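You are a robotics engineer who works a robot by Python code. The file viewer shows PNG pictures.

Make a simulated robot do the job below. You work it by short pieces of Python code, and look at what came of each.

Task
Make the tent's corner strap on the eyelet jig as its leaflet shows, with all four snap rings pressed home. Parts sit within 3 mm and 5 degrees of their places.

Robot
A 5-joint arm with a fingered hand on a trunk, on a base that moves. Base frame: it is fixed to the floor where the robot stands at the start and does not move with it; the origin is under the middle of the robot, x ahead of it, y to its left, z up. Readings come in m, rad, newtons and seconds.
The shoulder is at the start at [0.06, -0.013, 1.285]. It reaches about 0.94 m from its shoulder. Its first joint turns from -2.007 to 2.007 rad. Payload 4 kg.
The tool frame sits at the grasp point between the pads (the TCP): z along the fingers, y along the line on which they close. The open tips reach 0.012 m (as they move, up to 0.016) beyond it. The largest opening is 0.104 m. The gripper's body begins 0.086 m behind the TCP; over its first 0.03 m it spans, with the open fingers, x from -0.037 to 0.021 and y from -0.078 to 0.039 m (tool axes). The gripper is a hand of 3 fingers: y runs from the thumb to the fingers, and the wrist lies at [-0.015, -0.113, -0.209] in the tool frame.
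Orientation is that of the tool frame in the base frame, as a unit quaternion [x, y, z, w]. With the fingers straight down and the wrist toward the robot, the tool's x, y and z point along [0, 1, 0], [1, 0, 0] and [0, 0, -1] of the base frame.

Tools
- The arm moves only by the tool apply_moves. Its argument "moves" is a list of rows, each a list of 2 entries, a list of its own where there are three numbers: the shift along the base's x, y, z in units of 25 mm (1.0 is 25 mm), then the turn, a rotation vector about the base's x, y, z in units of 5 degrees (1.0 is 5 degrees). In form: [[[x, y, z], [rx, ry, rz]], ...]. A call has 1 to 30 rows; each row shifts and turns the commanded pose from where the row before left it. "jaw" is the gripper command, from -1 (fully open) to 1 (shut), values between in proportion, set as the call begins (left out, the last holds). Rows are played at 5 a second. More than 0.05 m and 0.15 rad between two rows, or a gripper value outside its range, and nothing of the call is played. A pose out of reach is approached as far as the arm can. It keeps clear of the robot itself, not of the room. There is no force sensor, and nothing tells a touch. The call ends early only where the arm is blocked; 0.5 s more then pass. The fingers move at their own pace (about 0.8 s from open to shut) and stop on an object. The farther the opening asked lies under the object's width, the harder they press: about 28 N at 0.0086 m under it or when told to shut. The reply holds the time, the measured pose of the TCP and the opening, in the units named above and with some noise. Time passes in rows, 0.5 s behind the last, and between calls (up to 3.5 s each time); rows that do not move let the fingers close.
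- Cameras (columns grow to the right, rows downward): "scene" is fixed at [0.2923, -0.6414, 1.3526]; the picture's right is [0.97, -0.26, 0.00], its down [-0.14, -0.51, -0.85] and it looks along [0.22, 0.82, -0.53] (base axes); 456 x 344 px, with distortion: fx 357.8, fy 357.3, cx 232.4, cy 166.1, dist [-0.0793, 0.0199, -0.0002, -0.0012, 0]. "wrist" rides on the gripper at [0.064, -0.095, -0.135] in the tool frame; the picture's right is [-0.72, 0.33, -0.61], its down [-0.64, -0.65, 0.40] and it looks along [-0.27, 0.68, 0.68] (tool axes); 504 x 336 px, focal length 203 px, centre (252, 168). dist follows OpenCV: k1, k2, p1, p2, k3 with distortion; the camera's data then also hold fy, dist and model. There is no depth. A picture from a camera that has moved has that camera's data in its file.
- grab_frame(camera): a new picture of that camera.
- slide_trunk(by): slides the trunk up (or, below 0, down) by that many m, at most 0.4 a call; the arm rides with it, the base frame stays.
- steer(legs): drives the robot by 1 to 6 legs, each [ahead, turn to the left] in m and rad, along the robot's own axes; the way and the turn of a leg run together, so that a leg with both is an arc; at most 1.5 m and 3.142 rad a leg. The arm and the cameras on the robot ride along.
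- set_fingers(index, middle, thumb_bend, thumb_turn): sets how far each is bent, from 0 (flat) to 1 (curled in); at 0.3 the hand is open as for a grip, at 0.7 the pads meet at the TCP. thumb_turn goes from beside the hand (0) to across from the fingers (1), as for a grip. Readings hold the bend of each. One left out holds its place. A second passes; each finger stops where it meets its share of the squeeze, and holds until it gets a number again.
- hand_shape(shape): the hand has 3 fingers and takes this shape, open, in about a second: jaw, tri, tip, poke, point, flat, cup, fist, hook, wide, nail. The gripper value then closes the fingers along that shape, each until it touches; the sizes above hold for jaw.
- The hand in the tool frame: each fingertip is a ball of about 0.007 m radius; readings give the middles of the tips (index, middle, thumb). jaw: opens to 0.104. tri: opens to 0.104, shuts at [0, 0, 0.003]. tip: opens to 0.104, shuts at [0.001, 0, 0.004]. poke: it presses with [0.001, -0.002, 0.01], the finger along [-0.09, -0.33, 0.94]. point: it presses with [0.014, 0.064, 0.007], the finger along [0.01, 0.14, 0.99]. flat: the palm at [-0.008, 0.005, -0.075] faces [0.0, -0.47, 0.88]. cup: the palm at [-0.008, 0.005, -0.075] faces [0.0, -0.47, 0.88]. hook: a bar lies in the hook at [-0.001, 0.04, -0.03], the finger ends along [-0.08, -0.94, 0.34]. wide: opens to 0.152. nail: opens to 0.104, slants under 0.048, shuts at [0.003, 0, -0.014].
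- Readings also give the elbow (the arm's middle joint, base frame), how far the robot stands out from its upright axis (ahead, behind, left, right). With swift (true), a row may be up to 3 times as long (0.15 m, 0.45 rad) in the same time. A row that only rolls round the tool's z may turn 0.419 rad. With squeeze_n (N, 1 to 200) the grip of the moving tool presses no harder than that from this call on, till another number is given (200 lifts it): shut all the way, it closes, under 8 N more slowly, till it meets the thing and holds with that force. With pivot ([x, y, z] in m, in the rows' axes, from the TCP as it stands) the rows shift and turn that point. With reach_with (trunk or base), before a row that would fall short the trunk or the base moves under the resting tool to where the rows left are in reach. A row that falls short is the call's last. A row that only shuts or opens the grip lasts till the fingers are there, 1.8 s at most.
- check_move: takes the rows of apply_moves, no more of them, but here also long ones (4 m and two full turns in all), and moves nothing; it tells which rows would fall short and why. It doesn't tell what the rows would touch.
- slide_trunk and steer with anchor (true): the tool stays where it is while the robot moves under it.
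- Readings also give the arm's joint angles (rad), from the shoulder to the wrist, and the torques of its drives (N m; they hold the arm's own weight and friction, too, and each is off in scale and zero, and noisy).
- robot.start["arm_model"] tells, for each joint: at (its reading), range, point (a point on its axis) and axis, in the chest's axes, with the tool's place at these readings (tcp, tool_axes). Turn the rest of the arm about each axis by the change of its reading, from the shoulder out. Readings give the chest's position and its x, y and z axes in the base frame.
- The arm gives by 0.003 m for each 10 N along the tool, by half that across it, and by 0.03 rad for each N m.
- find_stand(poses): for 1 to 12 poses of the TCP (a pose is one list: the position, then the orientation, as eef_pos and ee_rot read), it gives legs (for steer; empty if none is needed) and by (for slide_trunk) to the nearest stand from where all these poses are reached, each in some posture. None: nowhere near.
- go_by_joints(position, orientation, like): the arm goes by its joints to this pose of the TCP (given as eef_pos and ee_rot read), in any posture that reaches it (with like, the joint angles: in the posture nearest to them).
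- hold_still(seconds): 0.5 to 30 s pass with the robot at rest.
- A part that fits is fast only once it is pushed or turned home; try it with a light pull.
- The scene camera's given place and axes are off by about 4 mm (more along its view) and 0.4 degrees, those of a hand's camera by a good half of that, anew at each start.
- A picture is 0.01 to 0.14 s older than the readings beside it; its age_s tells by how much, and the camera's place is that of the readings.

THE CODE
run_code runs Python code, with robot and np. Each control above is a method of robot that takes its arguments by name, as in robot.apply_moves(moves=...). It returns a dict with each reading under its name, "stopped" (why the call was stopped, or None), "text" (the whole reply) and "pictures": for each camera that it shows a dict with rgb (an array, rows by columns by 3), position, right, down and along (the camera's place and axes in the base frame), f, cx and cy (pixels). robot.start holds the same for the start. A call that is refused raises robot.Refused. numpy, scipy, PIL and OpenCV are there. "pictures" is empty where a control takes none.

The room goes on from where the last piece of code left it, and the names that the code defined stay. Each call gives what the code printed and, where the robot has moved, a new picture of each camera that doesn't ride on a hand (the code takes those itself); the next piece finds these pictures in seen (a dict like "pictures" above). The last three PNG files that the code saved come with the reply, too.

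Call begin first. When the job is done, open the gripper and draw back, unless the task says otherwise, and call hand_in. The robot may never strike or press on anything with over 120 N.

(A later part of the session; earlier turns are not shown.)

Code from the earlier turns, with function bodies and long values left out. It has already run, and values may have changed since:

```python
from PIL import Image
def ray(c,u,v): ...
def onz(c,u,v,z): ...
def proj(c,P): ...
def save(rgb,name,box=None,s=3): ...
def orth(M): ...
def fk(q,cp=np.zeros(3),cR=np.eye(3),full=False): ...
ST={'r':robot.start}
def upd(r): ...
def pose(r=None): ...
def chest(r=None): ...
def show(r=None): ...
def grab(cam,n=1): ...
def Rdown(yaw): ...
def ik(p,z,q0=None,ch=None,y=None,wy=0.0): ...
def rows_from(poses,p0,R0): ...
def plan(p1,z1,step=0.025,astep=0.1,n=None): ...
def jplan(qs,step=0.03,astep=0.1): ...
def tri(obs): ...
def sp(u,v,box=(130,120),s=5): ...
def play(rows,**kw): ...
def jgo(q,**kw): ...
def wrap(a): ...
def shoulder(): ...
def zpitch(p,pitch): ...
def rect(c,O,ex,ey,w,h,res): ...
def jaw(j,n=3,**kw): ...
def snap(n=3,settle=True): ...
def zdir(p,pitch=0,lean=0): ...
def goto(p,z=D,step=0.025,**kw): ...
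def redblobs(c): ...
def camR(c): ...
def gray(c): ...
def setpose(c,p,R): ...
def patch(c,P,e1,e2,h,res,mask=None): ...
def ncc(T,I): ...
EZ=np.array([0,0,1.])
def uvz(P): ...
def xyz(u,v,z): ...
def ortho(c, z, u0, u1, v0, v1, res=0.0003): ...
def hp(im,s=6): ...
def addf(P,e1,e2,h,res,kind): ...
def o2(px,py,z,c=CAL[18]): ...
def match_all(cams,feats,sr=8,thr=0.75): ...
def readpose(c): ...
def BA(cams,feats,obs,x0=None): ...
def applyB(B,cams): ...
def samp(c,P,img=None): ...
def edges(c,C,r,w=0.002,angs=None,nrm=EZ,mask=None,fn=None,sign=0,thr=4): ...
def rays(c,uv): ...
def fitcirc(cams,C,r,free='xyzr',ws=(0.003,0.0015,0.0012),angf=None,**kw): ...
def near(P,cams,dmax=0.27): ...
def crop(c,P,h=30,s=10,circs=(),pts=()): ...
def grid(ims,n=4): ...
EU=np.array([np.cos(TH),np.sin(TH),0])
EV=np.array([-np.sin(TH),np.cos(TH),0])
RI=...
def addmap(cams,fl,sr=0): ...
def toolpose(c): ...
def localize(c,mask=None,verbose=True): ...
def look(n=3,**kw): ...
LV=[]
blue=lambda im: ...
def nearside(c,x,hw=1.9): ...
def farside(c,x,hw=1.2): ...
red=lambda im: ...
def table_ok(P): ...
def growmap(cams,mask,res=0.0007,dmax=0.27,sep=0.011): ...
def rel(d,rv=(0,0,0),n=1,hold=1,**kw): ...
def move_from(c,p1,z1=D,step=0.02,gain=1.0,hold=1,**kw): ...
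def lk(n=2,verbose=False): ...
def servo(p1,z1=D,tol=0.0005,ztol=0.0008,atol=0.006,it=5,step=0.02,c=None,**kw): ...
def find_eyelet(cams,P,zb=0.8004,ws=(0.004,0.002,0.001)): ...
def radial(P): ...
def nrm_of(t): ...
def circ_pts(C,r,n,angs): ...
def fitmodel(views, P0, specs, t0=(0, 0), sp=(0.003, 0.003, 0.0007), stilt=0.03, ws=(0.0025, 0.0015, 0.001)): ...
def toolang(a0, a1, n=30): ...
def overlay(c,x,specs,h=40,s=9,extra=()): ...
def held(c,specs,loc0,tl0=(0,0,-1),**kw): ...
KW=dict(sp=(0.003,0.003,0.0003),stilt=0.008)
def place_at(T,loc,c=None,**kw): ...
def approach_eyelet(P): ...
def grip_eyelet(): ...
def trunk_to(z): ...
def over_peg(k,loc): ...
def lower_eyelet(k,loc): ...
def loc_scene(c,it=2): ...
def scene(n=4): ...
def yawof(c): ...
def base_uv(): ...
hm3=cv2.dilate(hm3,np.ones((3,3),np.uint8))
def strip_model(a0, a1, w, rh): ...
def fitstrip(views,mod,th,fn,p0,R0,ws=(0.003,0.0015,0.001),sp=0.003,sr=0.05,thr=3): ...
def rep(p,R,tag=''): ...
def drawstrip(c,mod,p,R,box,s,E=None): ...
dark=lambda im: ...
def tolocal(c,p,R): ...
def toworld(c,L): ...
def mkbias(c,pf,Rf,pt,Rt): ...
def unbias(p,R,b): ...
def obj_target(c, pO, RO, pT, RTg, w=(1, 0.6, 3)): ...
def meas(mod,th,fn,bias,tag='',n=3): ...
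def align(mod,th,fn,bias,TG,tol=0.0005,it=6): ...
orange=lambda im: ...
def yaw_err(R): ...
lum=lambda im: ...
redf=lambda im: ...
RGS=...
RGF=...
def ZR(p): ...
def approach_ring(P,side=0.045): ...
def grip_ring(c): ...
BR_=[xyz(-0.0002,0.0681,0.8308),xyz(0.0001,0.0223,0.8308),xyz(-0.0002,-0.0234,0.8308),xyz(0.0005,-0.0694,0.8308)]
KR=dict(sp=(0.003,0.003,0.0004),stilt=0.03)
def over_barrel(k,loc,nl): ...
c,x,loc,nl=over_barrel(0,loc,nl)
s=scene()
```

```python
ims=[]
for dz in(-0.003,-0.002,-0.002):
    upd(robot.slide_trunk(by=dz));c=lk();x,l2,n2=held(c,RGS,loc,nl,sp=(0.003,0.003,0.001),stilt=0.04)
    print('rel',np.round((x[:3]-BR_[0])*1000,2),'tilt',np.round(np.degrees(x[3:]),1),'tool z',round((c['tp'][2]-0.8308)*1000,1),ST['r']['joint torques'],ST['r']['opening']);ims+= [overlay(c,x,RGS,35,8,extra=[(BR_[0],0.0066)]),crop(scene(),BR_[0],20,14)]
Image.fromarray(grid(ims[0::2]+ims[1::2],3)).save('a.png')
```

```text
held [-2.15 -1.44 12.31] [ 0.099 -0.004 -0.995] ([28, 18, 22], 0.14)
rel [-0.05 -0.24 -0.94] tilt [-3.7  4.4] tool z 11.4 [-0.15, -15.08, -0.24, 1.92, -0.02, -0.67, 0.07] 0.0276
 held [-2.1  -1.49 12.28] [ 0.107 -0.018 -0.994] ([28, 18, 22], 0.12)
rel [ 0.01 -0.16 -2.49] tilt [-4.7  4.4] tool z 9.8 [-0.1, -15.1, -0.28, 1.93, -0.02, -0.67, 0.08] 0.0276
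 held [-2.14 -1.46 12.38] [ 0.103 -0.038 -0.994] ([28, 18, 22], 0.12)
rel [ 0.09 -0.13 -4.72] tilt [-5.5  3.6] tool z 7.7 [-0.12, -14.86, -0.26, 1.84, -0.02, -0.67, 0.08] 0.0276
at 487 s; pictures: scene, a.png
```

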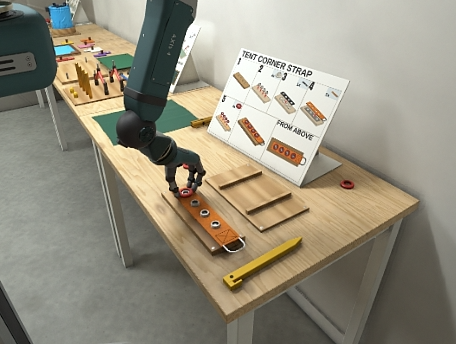

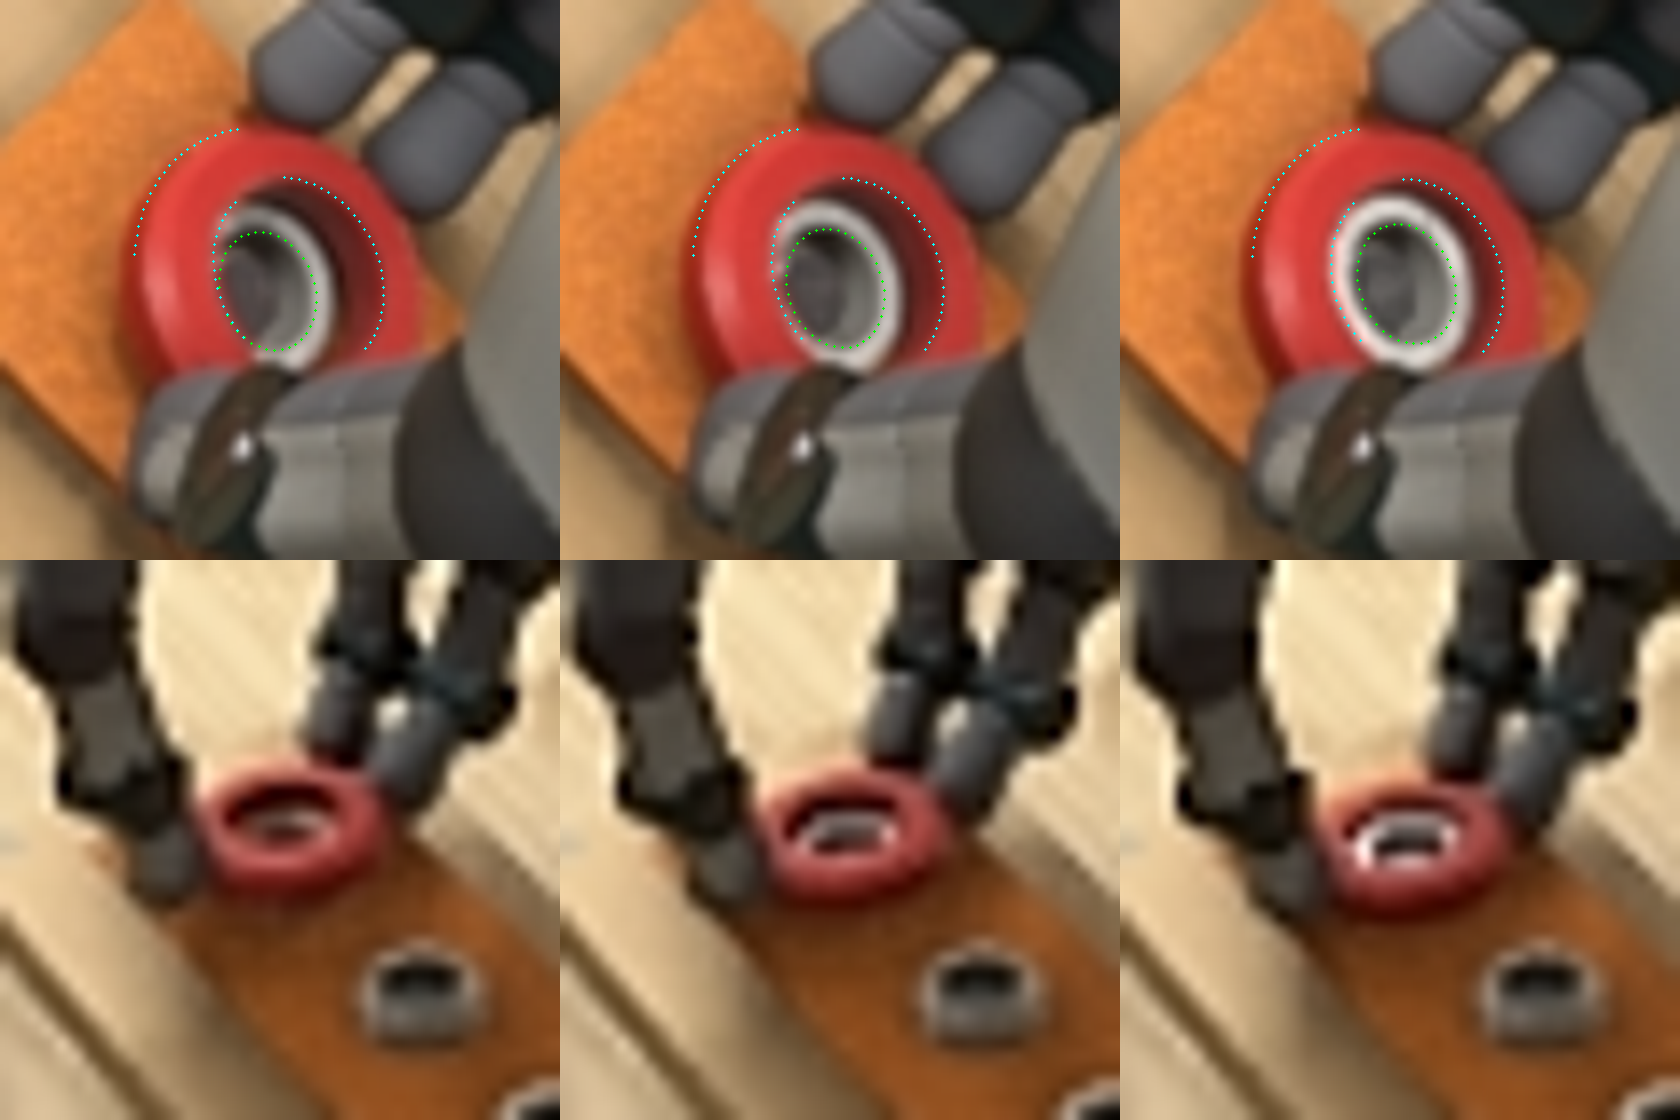

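```python
upd(robot.slide_trunk(by=-0.001));c=lk();x,l2,n2=held(c,RGS,loc,nl,sp=(0.003,0.003,0.001),stilt=0.04);print('rel',np.round((x[:3]-BR_[0])*1000,2),round((c['tp'][2]-0.8308)*1000,1),ST['r']['joint torques'])
jaw(0.1,n=4);rel([0,0,0.025],n=3)
def inspect(k,show_=True):
    T=BR_[k];vs=[]
    for du,dv,z in((-0.035,-0.005,0.865),(0.05,-0.07,0.865),(0.0,-0.10,0.865)):
        p=T+du*EU+dv*EV;p[2]=z;goto(p);vs.append(lk(3))
    return vs,ringpose(vs,k,show_)
def ringpose(vs,k,show_=True,z0=0.824):
    T=BR_[k];vv=[c for c in vs if 25<proj(c,T)[0,0]<480 and 25<proj(c,T)[0,1]<310]
    sp_=[(0.0076,0.0109,lambda c,x:farside(c,x,1.2),dict(fn=lum,sign=1,mask=hm3,wmax=0.0012)),(0.0056,0.018,lambda c,x:farside(c,x,1.7),dict(fn=redf,sign=-1,mask=hm3)),(0.0076,0.016,lambda c,x:nearside(c,x,1.5),dict(fn=lambda im:im[...,0]+im[...,1],sign=-1,mask=hm3,wmax=0.001))]
    x,s=fitmodel(vv,[T[0],T[1],z0],sp_[1:2],sp=(0.001,0.001,0.005),stilt=0.05,ws=(0.003,0.0015,0.001))
    x2,s2=fitmodel(vv,x[:3],sp_[1:],t0=x[3:],sp=(0.001,0.001,0.005),stilt=0.05,ws=(0.001,0.001))
    b,s3=fitcirc(vv,T,0.0066,free='xyz',sign=1,ws=(0.0015,0.001),mask=hm3)
    print('ring',k,'bottom',np.round(uvz(x[:3])*1000,2),np.round(np.degrees(x[3:]),1),s[1],'|',np.round(uvz(x2[:3])*1000,2),np.round(np.degrees(x2[3:]),1),s2[1],'| bore',None if b is None else np.round(uvz(b[:3])*1000,2))
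    if show_: Image.fromarray(grid([overlay(c,x2,sp_[1:],40,7) for c in vv],3)).save('a.png')
    return x2
vs,xr=inspect(0)
# the same fit on a ring lying on the table, as a reference
_b=BR_[0];BR_[0]=np.array([0.2966,0.3923,0.808]);ringpose(LV[:5],0,False,0.8004);BR_[0]=_b
s=scene();Image.fromarray(crop(s,BR_[0],25,16)).save('b.png')
```

```text
held [-1.68 -1.4  12.4 ] [ 0.097 -0.008 -0.995] ([28, 18, 22], 0.14)
rel [-0.06  0.32 -5.76] 6.7 [-0.1, -15.02, -0.29, 1.89, 0.0, -0.64, 0.07]
ring 0 bottom [  0.14  68.65 821.6 ] [-1.4 -1.6] 0.12 | [ -0.16  68.63 822.34] [ 1.5 -0.8] 0.1 | bore [  0.42  68.12 829.27]
ring 0 bottom [ 30.68 389.03 799.42] [-0.7 -2.8] 0.12 | [ 30.55 388.69 800.24] [0.5 0.3] 0.1 | bore [ 27.01 382.94 816.85]
at 496 s; pictures: scene, a.png, b.png
```

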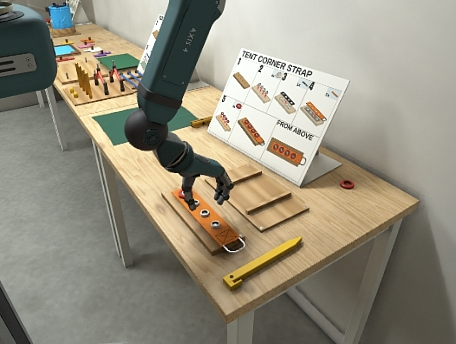

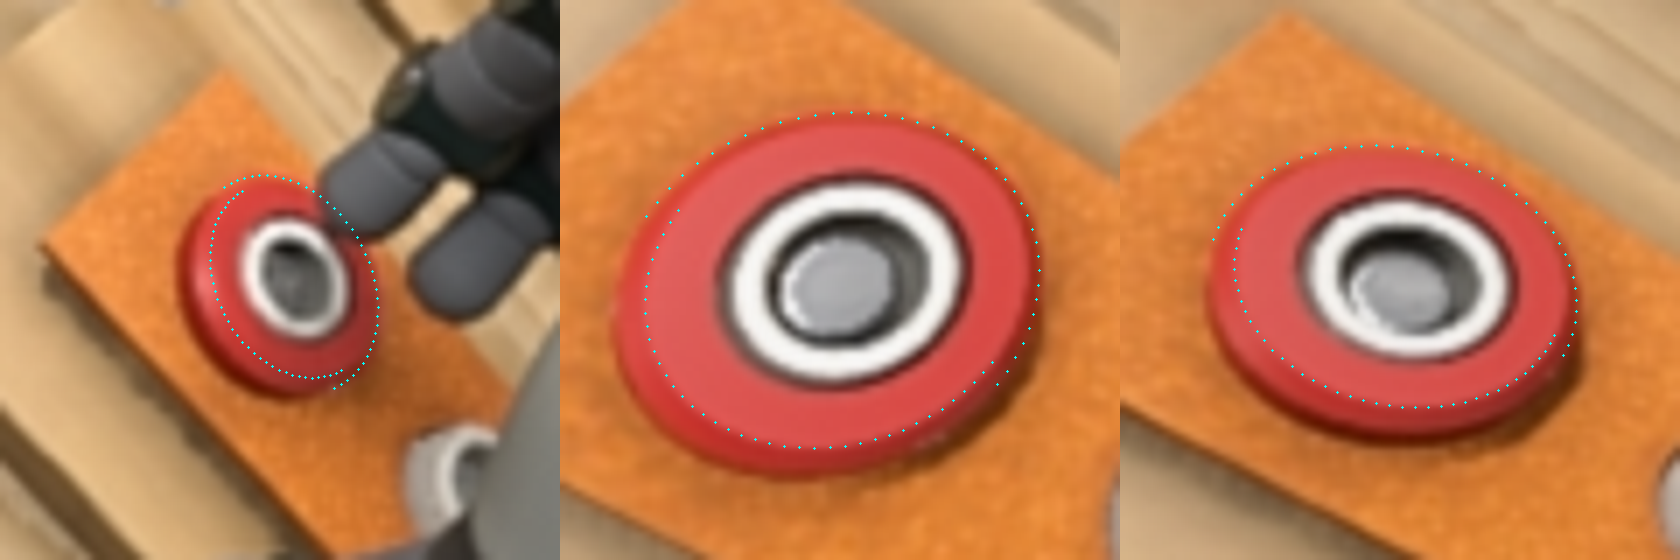

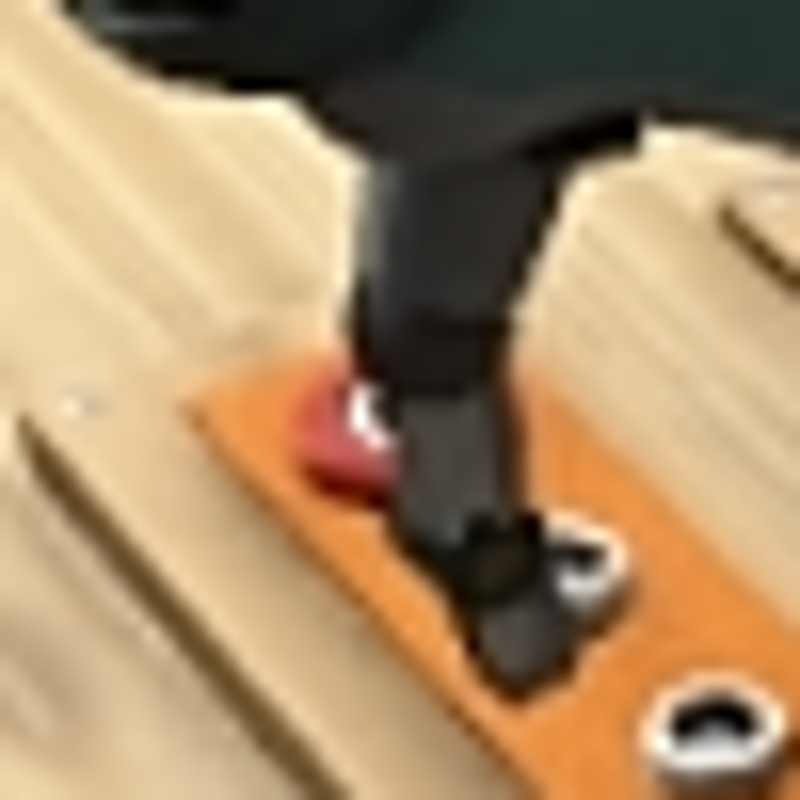

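```python
def press_setup(k):
    T=BR_[k].copy();d=radial(T);G=T-0.0014*d;G[2]=0
    goto(G+[0,0,0.865]);r=jaw(0.79,n=4,squeeze_n=200);print(r['opening'],r['fingertips'])
    c=servo(G+[0,0,0.8455],ZR(G),tol=0.0006,ztol=0.001,atol=0.015,step=0.01,it=4);return c
def press_steps(k,c,steps):
    t0=np.array(ST['r']['joint torques']);z0=c['tp'][2];cmd=z0;ims=[]
    for dz in steps:
        r=upd(robot.slide_trunk(by=dz));cmd+=dz;c=lk();dt=np.array(ST['r']['joint torques'])-t0
        print('cmd %.1f z %.1f lag %.1f'%(cmd*1000,c['tp'][2]*1000,(c['tp'][2]-cmd)*1000),'uv',np.round(uvz(c['tp'])[:2]*1000-uvz(BR_[k])[:2]*1000,1),'dT',np.round(dt[[1,3,5,6]],2),'F~%.1f'%(dt[1]/np.linalg.norm((c['tp']-shoulder())[:2])),ST['r']['fingertips'],np.round(c['tR'][:,2],3))
        ims.append((crop(c,BR_[k],35,6),crop(scene(2),BR_[k]+[0,0,0.01],21,10)))
        if r.get('stopped'): break
    return c,ims
c=press_setup(0)
c,ims=press_steps(0,c,[-0.003,-0.003,-0.003,-0.003])
Image.fromarray(grid([i[0] for i in ims]+[i[1] for i in ims],len(ims))).save('a.png')
```

```text
0.0093 [[0.0095, 0.0125, 0.0047], [-0.0085, 0.0121, 0.0038], [-0.0001, -0.0121, 0.0029]]
 servo it 3 err [0.19 0.44 0.35] ang 0.0052 n 80 sd [0.03 0.04 0.11]
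cmd 842.2 z 842.8 lag 0.6 uv [-1.5 -0.5] dT [ 0.38 -0.04  0.    0.  ] F~1.1 [[0.009, 0.0129, 0.0037], [-0.0084, 0.0129, 0.0042], [-0.0001, -0.0121, 0.0029]] [ 0.009  0.007 -1.   ]
cmd 839.2 z 841.9 lag 2.8 uv [-1.  -0.4] dT [ 3.58  0.45  1.16 -0.12] F~10.7 [[0.0089, 0.0121, 0.0039], [-0.009, 0.013, 0.0044], [0.0001, -0.014, 0.0029]] [ 0.016  0.012 -1.   ]
cmd 836.2 z 841.2 lag 5.0 uv [-1.2 -0.5] dT [ 4.07 -0.18  1.57 -0.2 ] F~12.2 [[0.0086, 0.0123, 0.0031], [-0.0091, 0.0089, 0.0017], [0.0001, -0.014, 0.0029]] [ 0.017  0.014 -1.   ]
cmd 833.2 z 841.1 lag 7.9 uv [-1.1  0.2] dT [ 7.76 -0.2   2.51 -0.26] F~23.0 [[0.0083, 0.0108, 0.0024], [-0.0091, 0.0089, 0.0017], [-0.0014, -0.0146, 0.003]] [ 0.02   0.016 -1.   ]
at 508 s; pictures: scene, a.png
```

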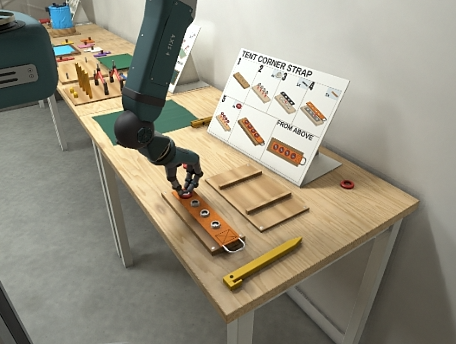

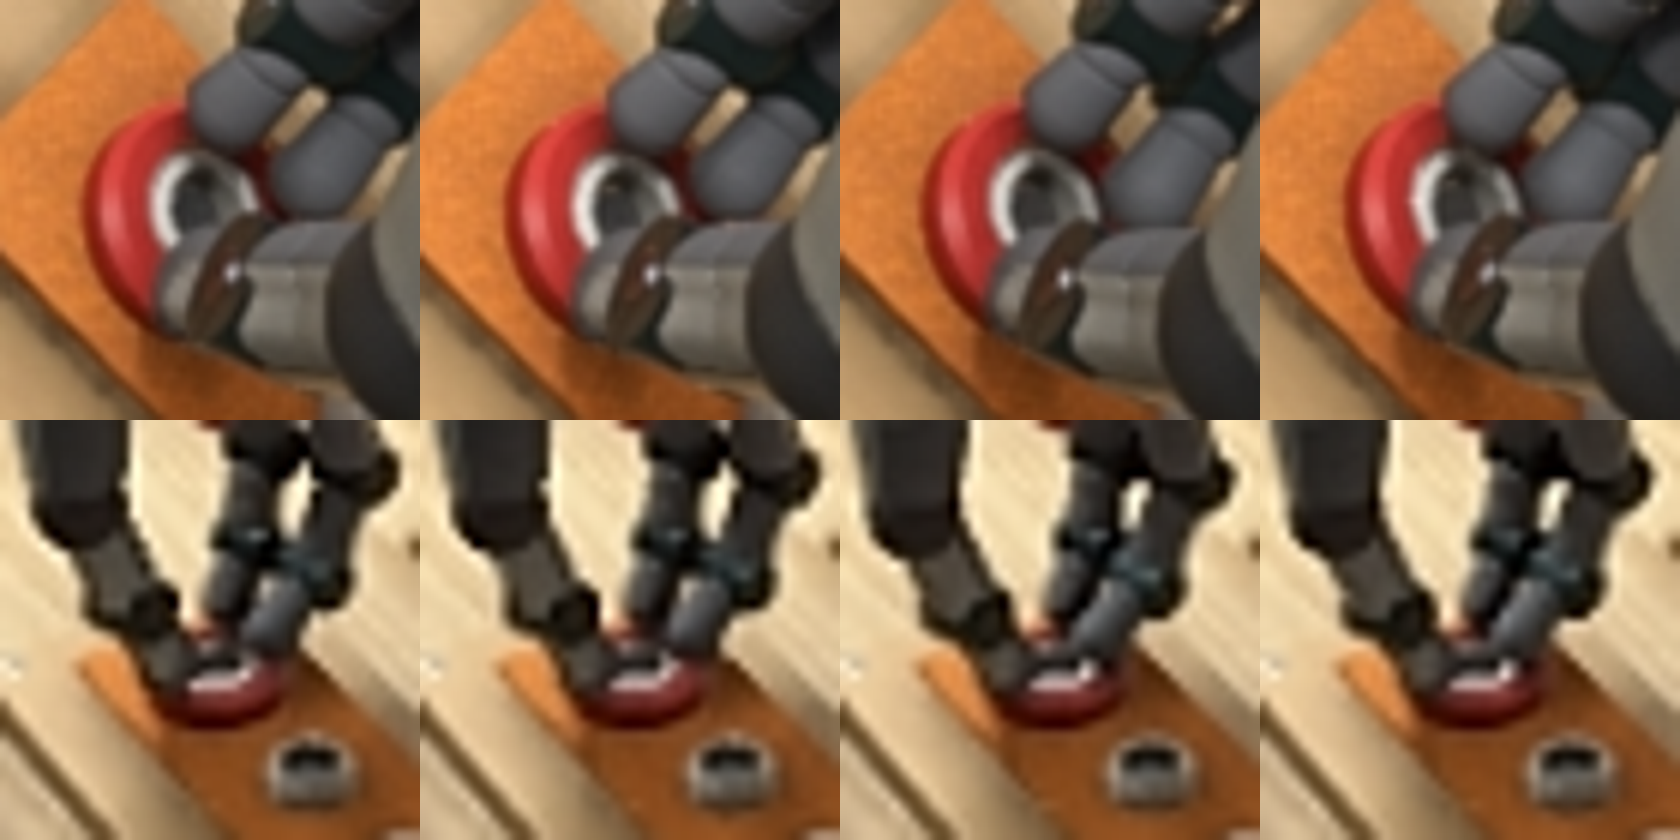

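```python
upd(robot.slide_trunk(by=0.03));jaw(0.1)
vs_before=vs
vs,xr=inspect(0)
ims=[]
for a,b in zip(vs_before,vs):
    for c in(a,b): ims.append(rect(c,xyz(0.03,0.0681+0.03,0.830),-EV,-EU,0.06,0.06,0.00012)[:500,:500])
Image.fromarray(grid(ims[0::2]+ims[1::2],3)).save('b.png')
```

```text
ring 0 bottom [  1.08  68.99 822.12] [-2.  -2.1] 0.1 | [  0.98  68.96 822.51] [ 0.9 -0.6] 0.1 | bore [  1.06  68.6  829.54]
at 516 s; pictures: scene, a.png, b.png
```

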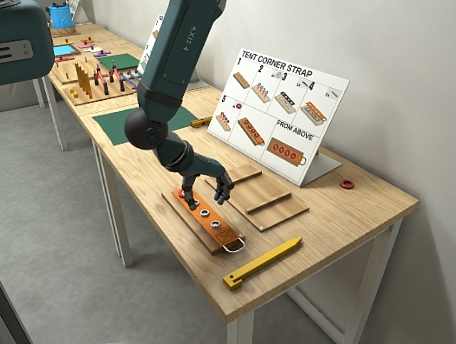

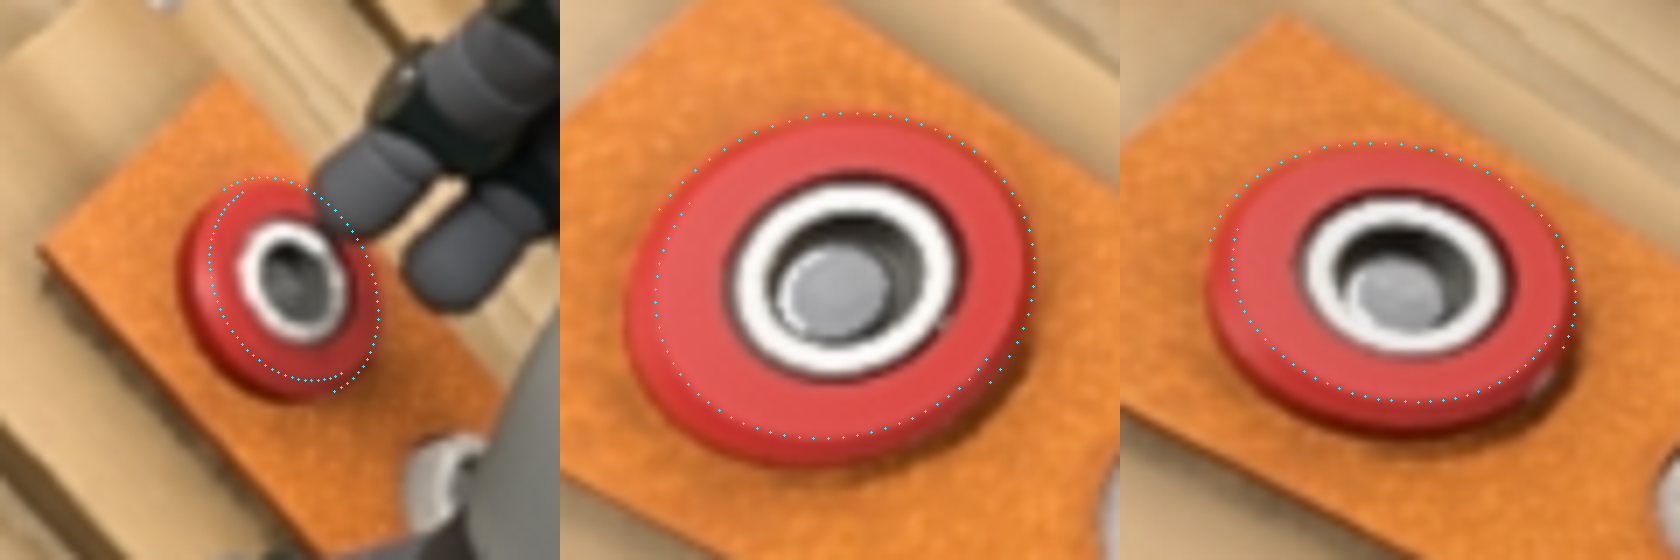

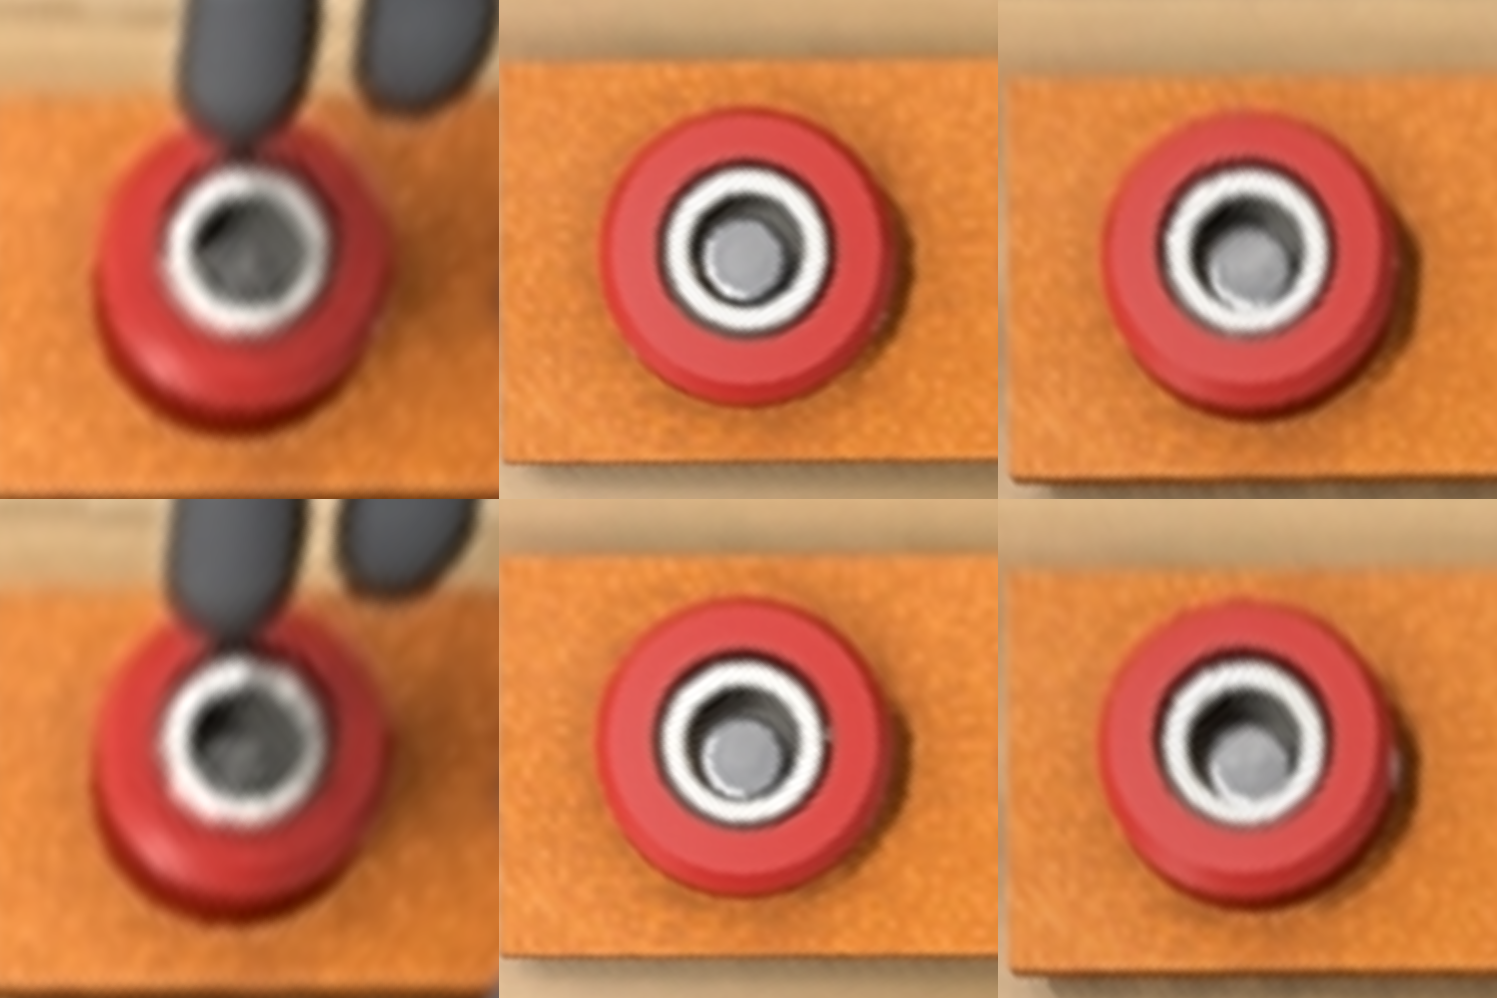

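```python
def pull_test(k,C=None,lift=0.003,sq=5):
    T=BR_[k].copy() if C is None else np.array(C);G=T-0.0006*radial(T);G[2]=0
    goto(G+[0,0,0.865]);jaw(0.1)
    c=servo(G+[0,0,0.838],ZR(G),tol=0.0006,ztol=0.001,atol=0.015,step=0.01,it=4)
    upd(robot.slide_trunk(by=float(0.8345-c['tp'][2])))
    jaw(0.25,squeeze_n=sq);r=jaw(1.0,n=5,squeeze_n=sq);print(r['opening'])
    out=[];ims=[]
    for dz in(0,lift,-lift):
        if dz: upd(robot.slide_trunk(by=dz))
        c=lk(3);s=scene(4);out.append((c,s));print('z',round(c['tp'][2]*1000,1),ST['r']['joint torques'],ST['r']['opening'])
        ims.append((crop(c,T,40,7,[(BR_[k],0.0066)]),crop(s,T,20,14)))
    jaw(0.1,n=4);rel([0,0,0.03],n=3)
    Image.fromarray(grid([i[0] for i in ims]+[i[1] for i in ims],3)).save('a.png');return out
PT0=pull_test(0,[*xr[:2],0.8308],0.004)
```

```text
servo it 3 err [0.2  0.43 0.89] ang 0.0049 n 75 sd [0.03 0.04 0.11]
0.0305
z 834.5 [-0.12, -14.7, -0.23, 2.03, 0.01, -0.5, 0.06] 0.0304
z 838.4 [-0.15, -15.24, -0.2, 1.86, -0.03, -0.72, 0.07] 0.0303
z 834.7 [-0.07, -14.57, -0.29, 2.2, -0.01, -0.47, 0.05] 0.0304
at 531 s; pictures: scene, a.png
```

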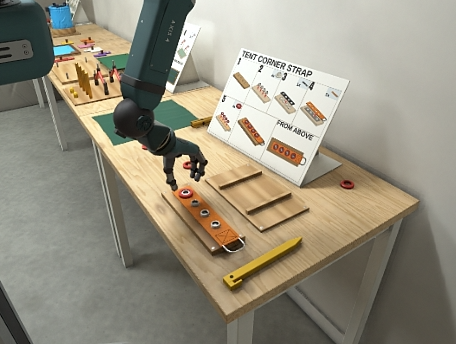

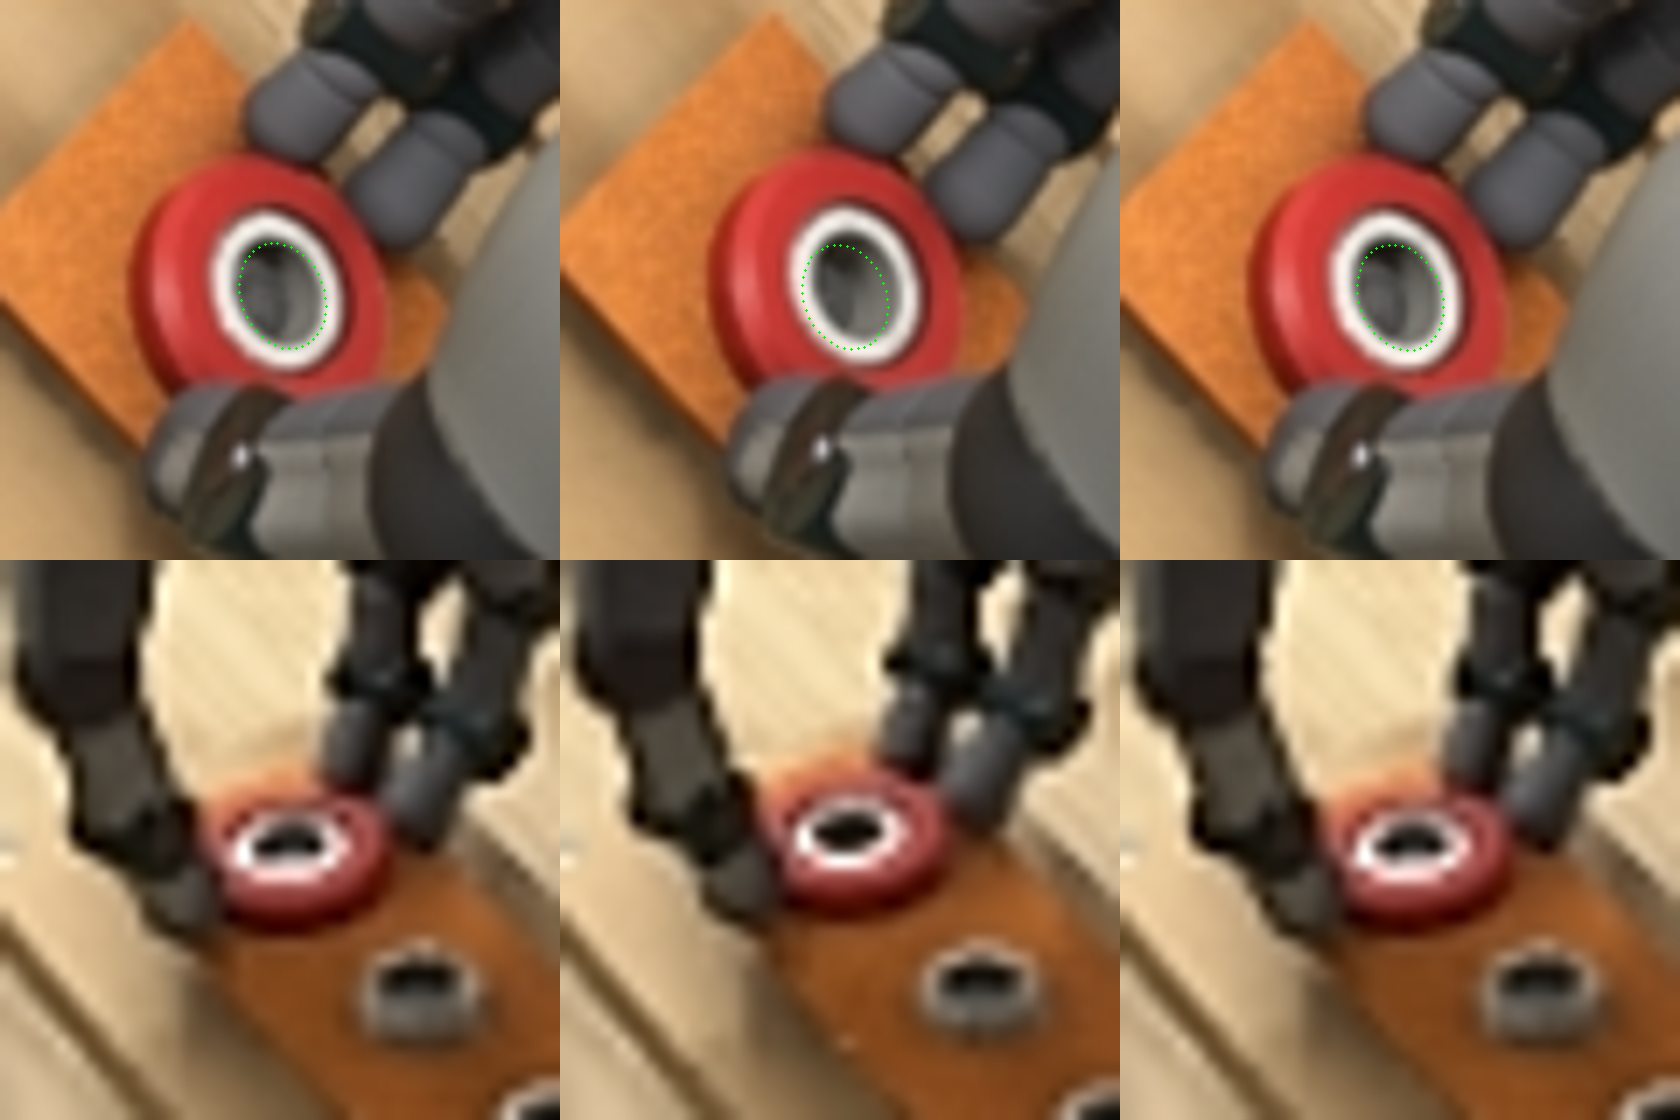

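```python
def grip_ring(c):
    if abs(c['tp'][2]-0.8122)>0.0004: upd(robot.slide_trunk(by=float(0.8122-c['tp'][2])))
    c=lk();print('z',c['tp'][2],ST['r']['joint torques'])
    jaw(0.25,squeeze_n=5);r=jaw(1.0,n=5,squeeze_n=5);c1=lk();loc0=np.array([0,0.0005,c1['tp'][2]-0.8004]);print(r['opening'],r['fingertips'])
    x1,_,_=held(c1,RGS,loc0,**KW)
    upd(robot.slide_trunk(by=0.015));c2=lk();x,loc,nl=held(c2,RGS,loc0,sp=(0.003,0.003,0.0005),stilt=0.05);print('opening',ST['r']['opening'],ST['r']['fingertips'])
    s=scene();Image.fromarray(grid([overlay(c1,x1,RGS,40,7),overlay(c2,x,RGS,40,7),crop(s,c2['tp'],20,14)],3)).save('b.png')
    return loc0,loc,nl
jaw(0.03);goto(xyz(0.04,0.16,0.885))
c,x=approach_ring(RI['B'])
loc0,loc,nl=grip_ring(c)
```

```text
found [ 0.5 -1.   0. ] ([40, 40, 40], 0.14)
 servo it 1 err [0.31 0.58 0.32] ang 0.0033 n 38 sd [0.04 0.05 0.11]
 servo it 1 err [-0.05 -0.04 -0.81] ang 0.0032 n 31 sd [0.04 0.05 0.1 ]
 in tool [-0.1  0.4 11.7] ([28, 18, 22], 0.18) [0.  0.1 0. ] 0.8121393142147774 [ 0.0111  0.0122 -0.9999] [[0.0087, 0.0324, 0.0049], [-0.009, 0.0321, 0.0042], [-0.0003, -0.0336, 0.0034]]
z 0.8121556475513066 [-0.13, -17.0, -0.26, -0.48, 0.01, -0.47, 0.05]
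0.0283 [[0.0088, 0.0205, 0.0041], [-0.0082, 0.0195, 0.0039], [0.0002, -0.025, 0.0031]]
 held [-0.23 -1.15 11.79] [ 0.011 -0.004 -1.   ] ([28, 18, 22], 0.14)
 held [-0.16 -1.3  11.92] [ 0.011 -0.016 -1.   ] ([28, 18, 22], 0.12)
opening 0.0282 [[0.0088, 0.0205, 0.0041], [-0.0082, 0.0195, 0.0039], [0.0004, -0.0246, 0.003]]
at 544 s; pictures: scene, a.png, b.png
```

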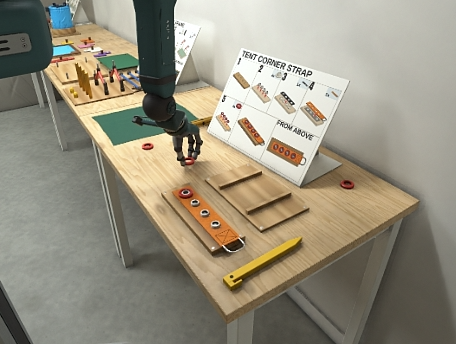

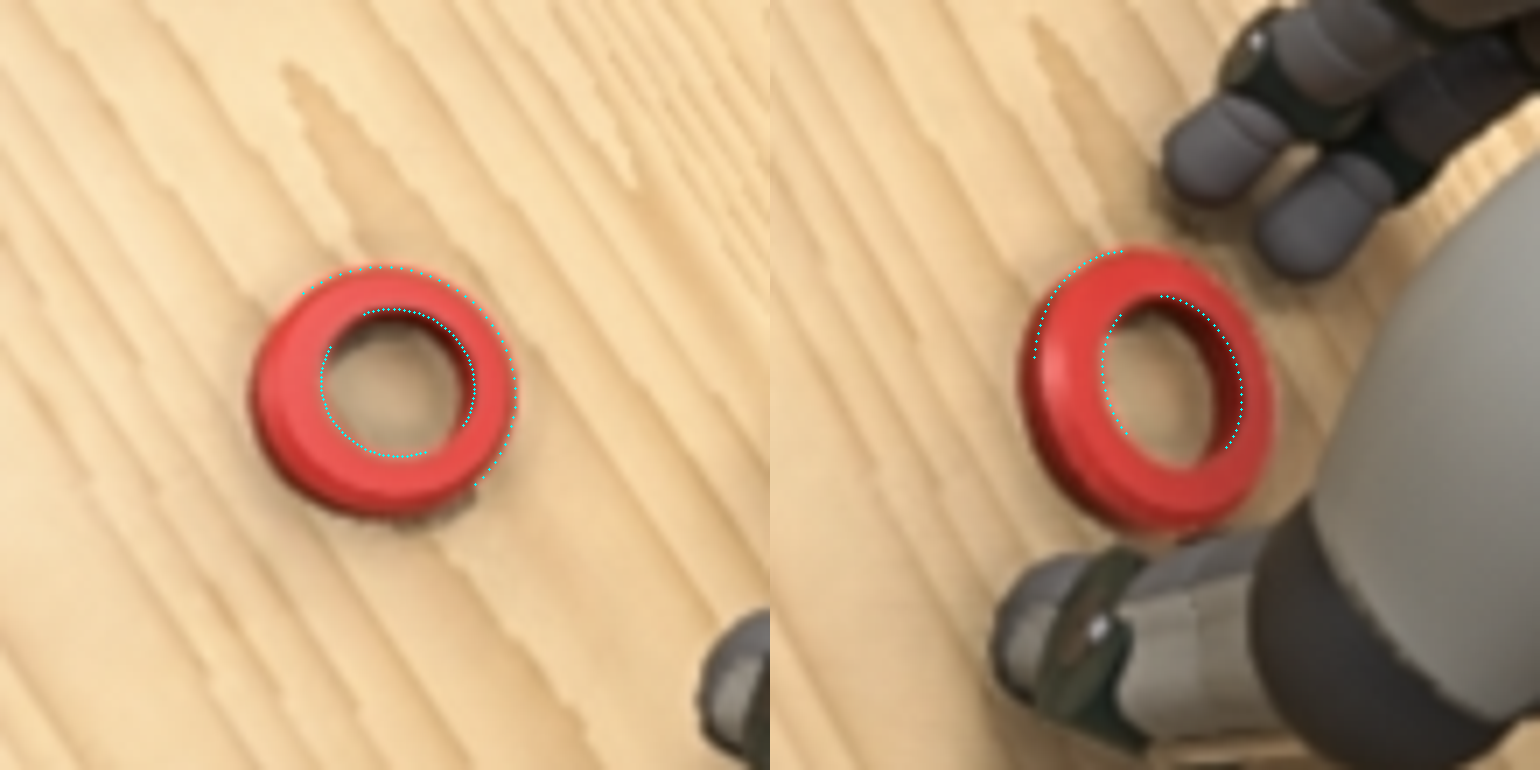

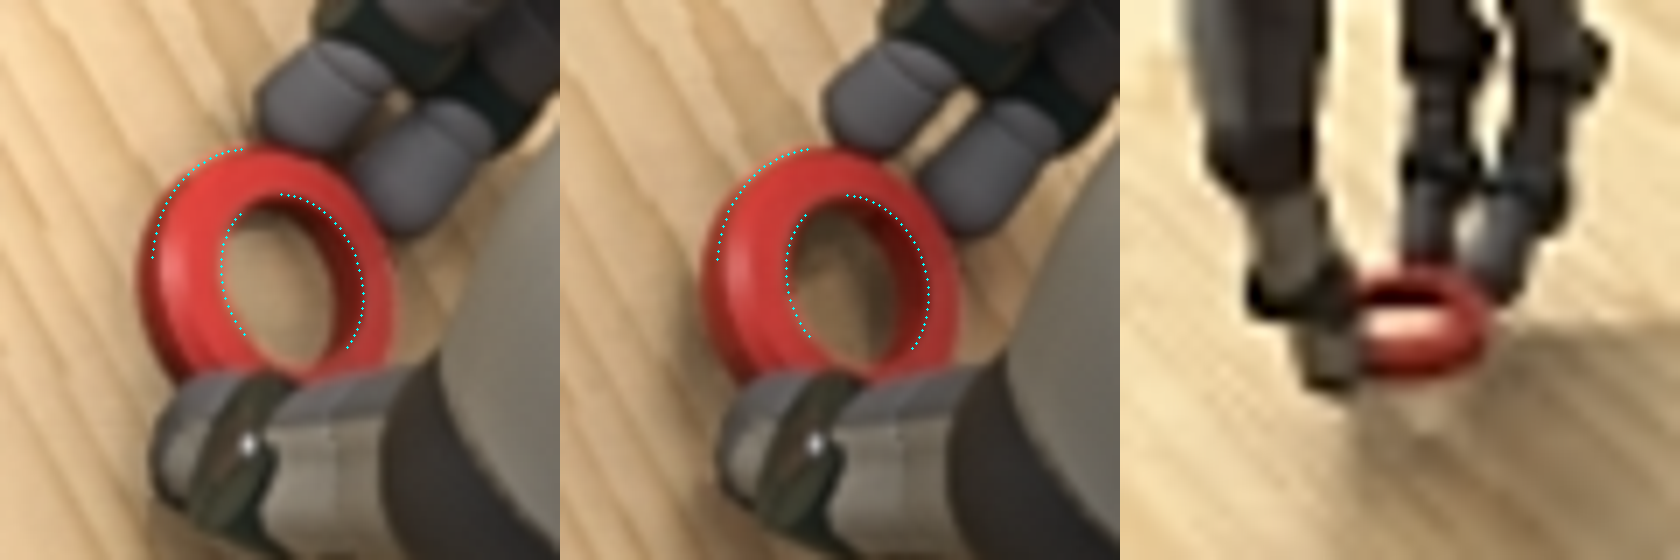

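```python
def refresh_barrel(k):
    T=BR_[k];p=T+0.03*EU-0.05*EV;p[2]=0.875;goto(p,ZR(p),step=0.015);c=lk(3)
    b,s=fitcirc([c],T,0.0066,free='xy',sign=1,ws=(0.0015,0.001),mask=hm3);print('barrel',k,np.round(uvz(b[:3])*1000,2),s);
    if np.linalg.norm(b[:3]-T)<0.0015: BR_[k]=b[:3].copy()
def lower_ring(k,loc,nl):
    ims=[];c=lk();T=BR_[k]
    for zb in(-0.001,-0.0035,-0.0065):
        zt=T[2]+zb+loc[2];upd(robot.slide_trunk(by=float(zt-c['tp'][2])));c=lk();x,l2,n2=held(c,RGS,loc,nl,sp=(0.003,0.003,0.001),stilt=0.04)
        print('rel',np.round((x[:3]-T)*1000,2),'tilt',np.round(np.degrees(x[3:]),1),'dz',round((c['tp'][2]-zt)*1000,1),ST['r']['joint torques'],ST['r']['opening']);ims.append(overlay(c,x,RGS,35,8,extra=[(T,0.0066)]))
        Image.fromarray(grid(ims,3)).save('a.png')
        if np.linalg.norm(l2-loc)>0.002 or np.hypot(*x[3:])>0.17 or c['tp'][2]-zt>0.0015: raise Exception('ring met resistance')
    jaw(0.1,n=4);rel([0,0,0.025],n=3)
    c=lk(3);x,s=fitmodel([c],[T[0],T[1],0.8224],[RGF[2]],sp=(0.002,0.002,0.0001),stilt=0.001);print('rests',np.round((x[:2]-T[:2])*1000,1),s)
    return x
def press(k,steps=(-0.006,-0.003,-0.004)):
    c=press_setup(k);c,ims=press_steps(k,c,steps);upd(robot.slide_trunk(by=0.03));jaw(0.1)
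    Image.fromarray(grid([i[0] for i in ims]+[i[1] for i in ims],len(ims))).save('b.png')
upd(robot.slide_trunk(by=0.045));refresh_barrel(1)
c,x,loc,nl=over_barrel(1,loc,nl)
assert np.hypot(*(x[:2]-BR_[1][:2]))<0.001
x=lower_ring(1,loc,nl)
assert np.hypot(*(x[:2]-BR_[1][:2]))<0.0017
trunk_to(1.35);press(1)
```

```text
barrel 1 [  0.56  22.26 830.8 ] (48, 0.168)
 held [-0.13 -1.46 11.88] [ 0.034 -0.001 -0.999] ([28, 18, 22], 0.16)
 servo it 2 err [0.06 0.36 0.03] ang 0.0025 n 53 sd [0.04 0.04 0.13]
 held [-0.12 -1.44 11.93] [ 0.016  0.013 -1.   ] ([28, 18, 22], 0.12)
rel barrel [-0.05 -0.31  3.46] tilt [-0.4  0.6]
 held [ 0.02 -1.27 12.57] [ 0.063  0.023 -0.998] ([28, 18, 22], 0.13)
rel [ 0.26 -0.02 -1.75] tilt [-0.9  3.4] dz -0.1 [-0.11, -14.84, -0.31, 2.07, 0.01, -0.66, 0.08] 0.0277
 held [-0.04 -1.46 12.2 ] [ 0.055 -0.011 -0.998] ([28, 18, 22], 0.1)
rel [ 0.02 -0.17 -3.69] tilt [-2.5  2.2] dz 0.1 [-0.07, -14.73, -0.3, 1.93, -0.03, -0.66, 0.05] 0.0277
 held [ 0.26 -1.74 11.95] [ 0.033 -0.024 -0.999] ([28, 18, 22], 0.14)
rel [-0.24  0.07 -6.25] tilt [-2.8  0.8] dz 0.3 [-0.1, -14.81, -0.23, 2.0, -0.02, -0.69, 0.08] 0.0277
rests [0.4 0.1] ([35], 0.24)
STOPPED: the arm was blocked; the commanded pose is now the measured one
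0.0126 [[0.0095, 0.0119, 0.0043], [-0.0092, 0.0118, 0.0044], [0.0003, -0.0128, 0.0026]]
 servo it 4 err [ 0.44 -0.05 -0.02] ang 0.0012 n 56 sd [0.03 0.04 0.1 ]
cmd 839.5 z 842.0 lag 2.5 uv [-3.   0.2] dT [ 1.22 -1.02  0.56 -0.05] F~3.7 [[0.0079, 0.011, 0.0039], [-0.009, 0.0121, 0.0045], [-0.0001, -0.0127, 0.0027]] [ 0.012  0.005 -1.   ]
cmd 836.5 z 841.5 lag 5.0 uv [-0.9  0.3] dT [ 4.93 -0.23  1.55 -0.08] F~15.0 [[0.0089, 0.0107, 0.0034], [-0.0092, 0.0122, 0.0027], [0.0, -0.0155, 0.0025]] [ 0.021  0.009 -1.   ]
cmd 832.5 z 841.7 lag 9.2 uv [-1.6  0.6] dT [ 7.02 -1.99  2.41 -0.13] F~21.3 [[0.0083, 0.0129, 0.0039], [-0.0083, 0.0127, 0.0042], [-0.0005, -0.0138, 0.0042]] [ 0.024  0.012 -1.   ]
at 576 s; pictures: scene, a.png, b.png
```

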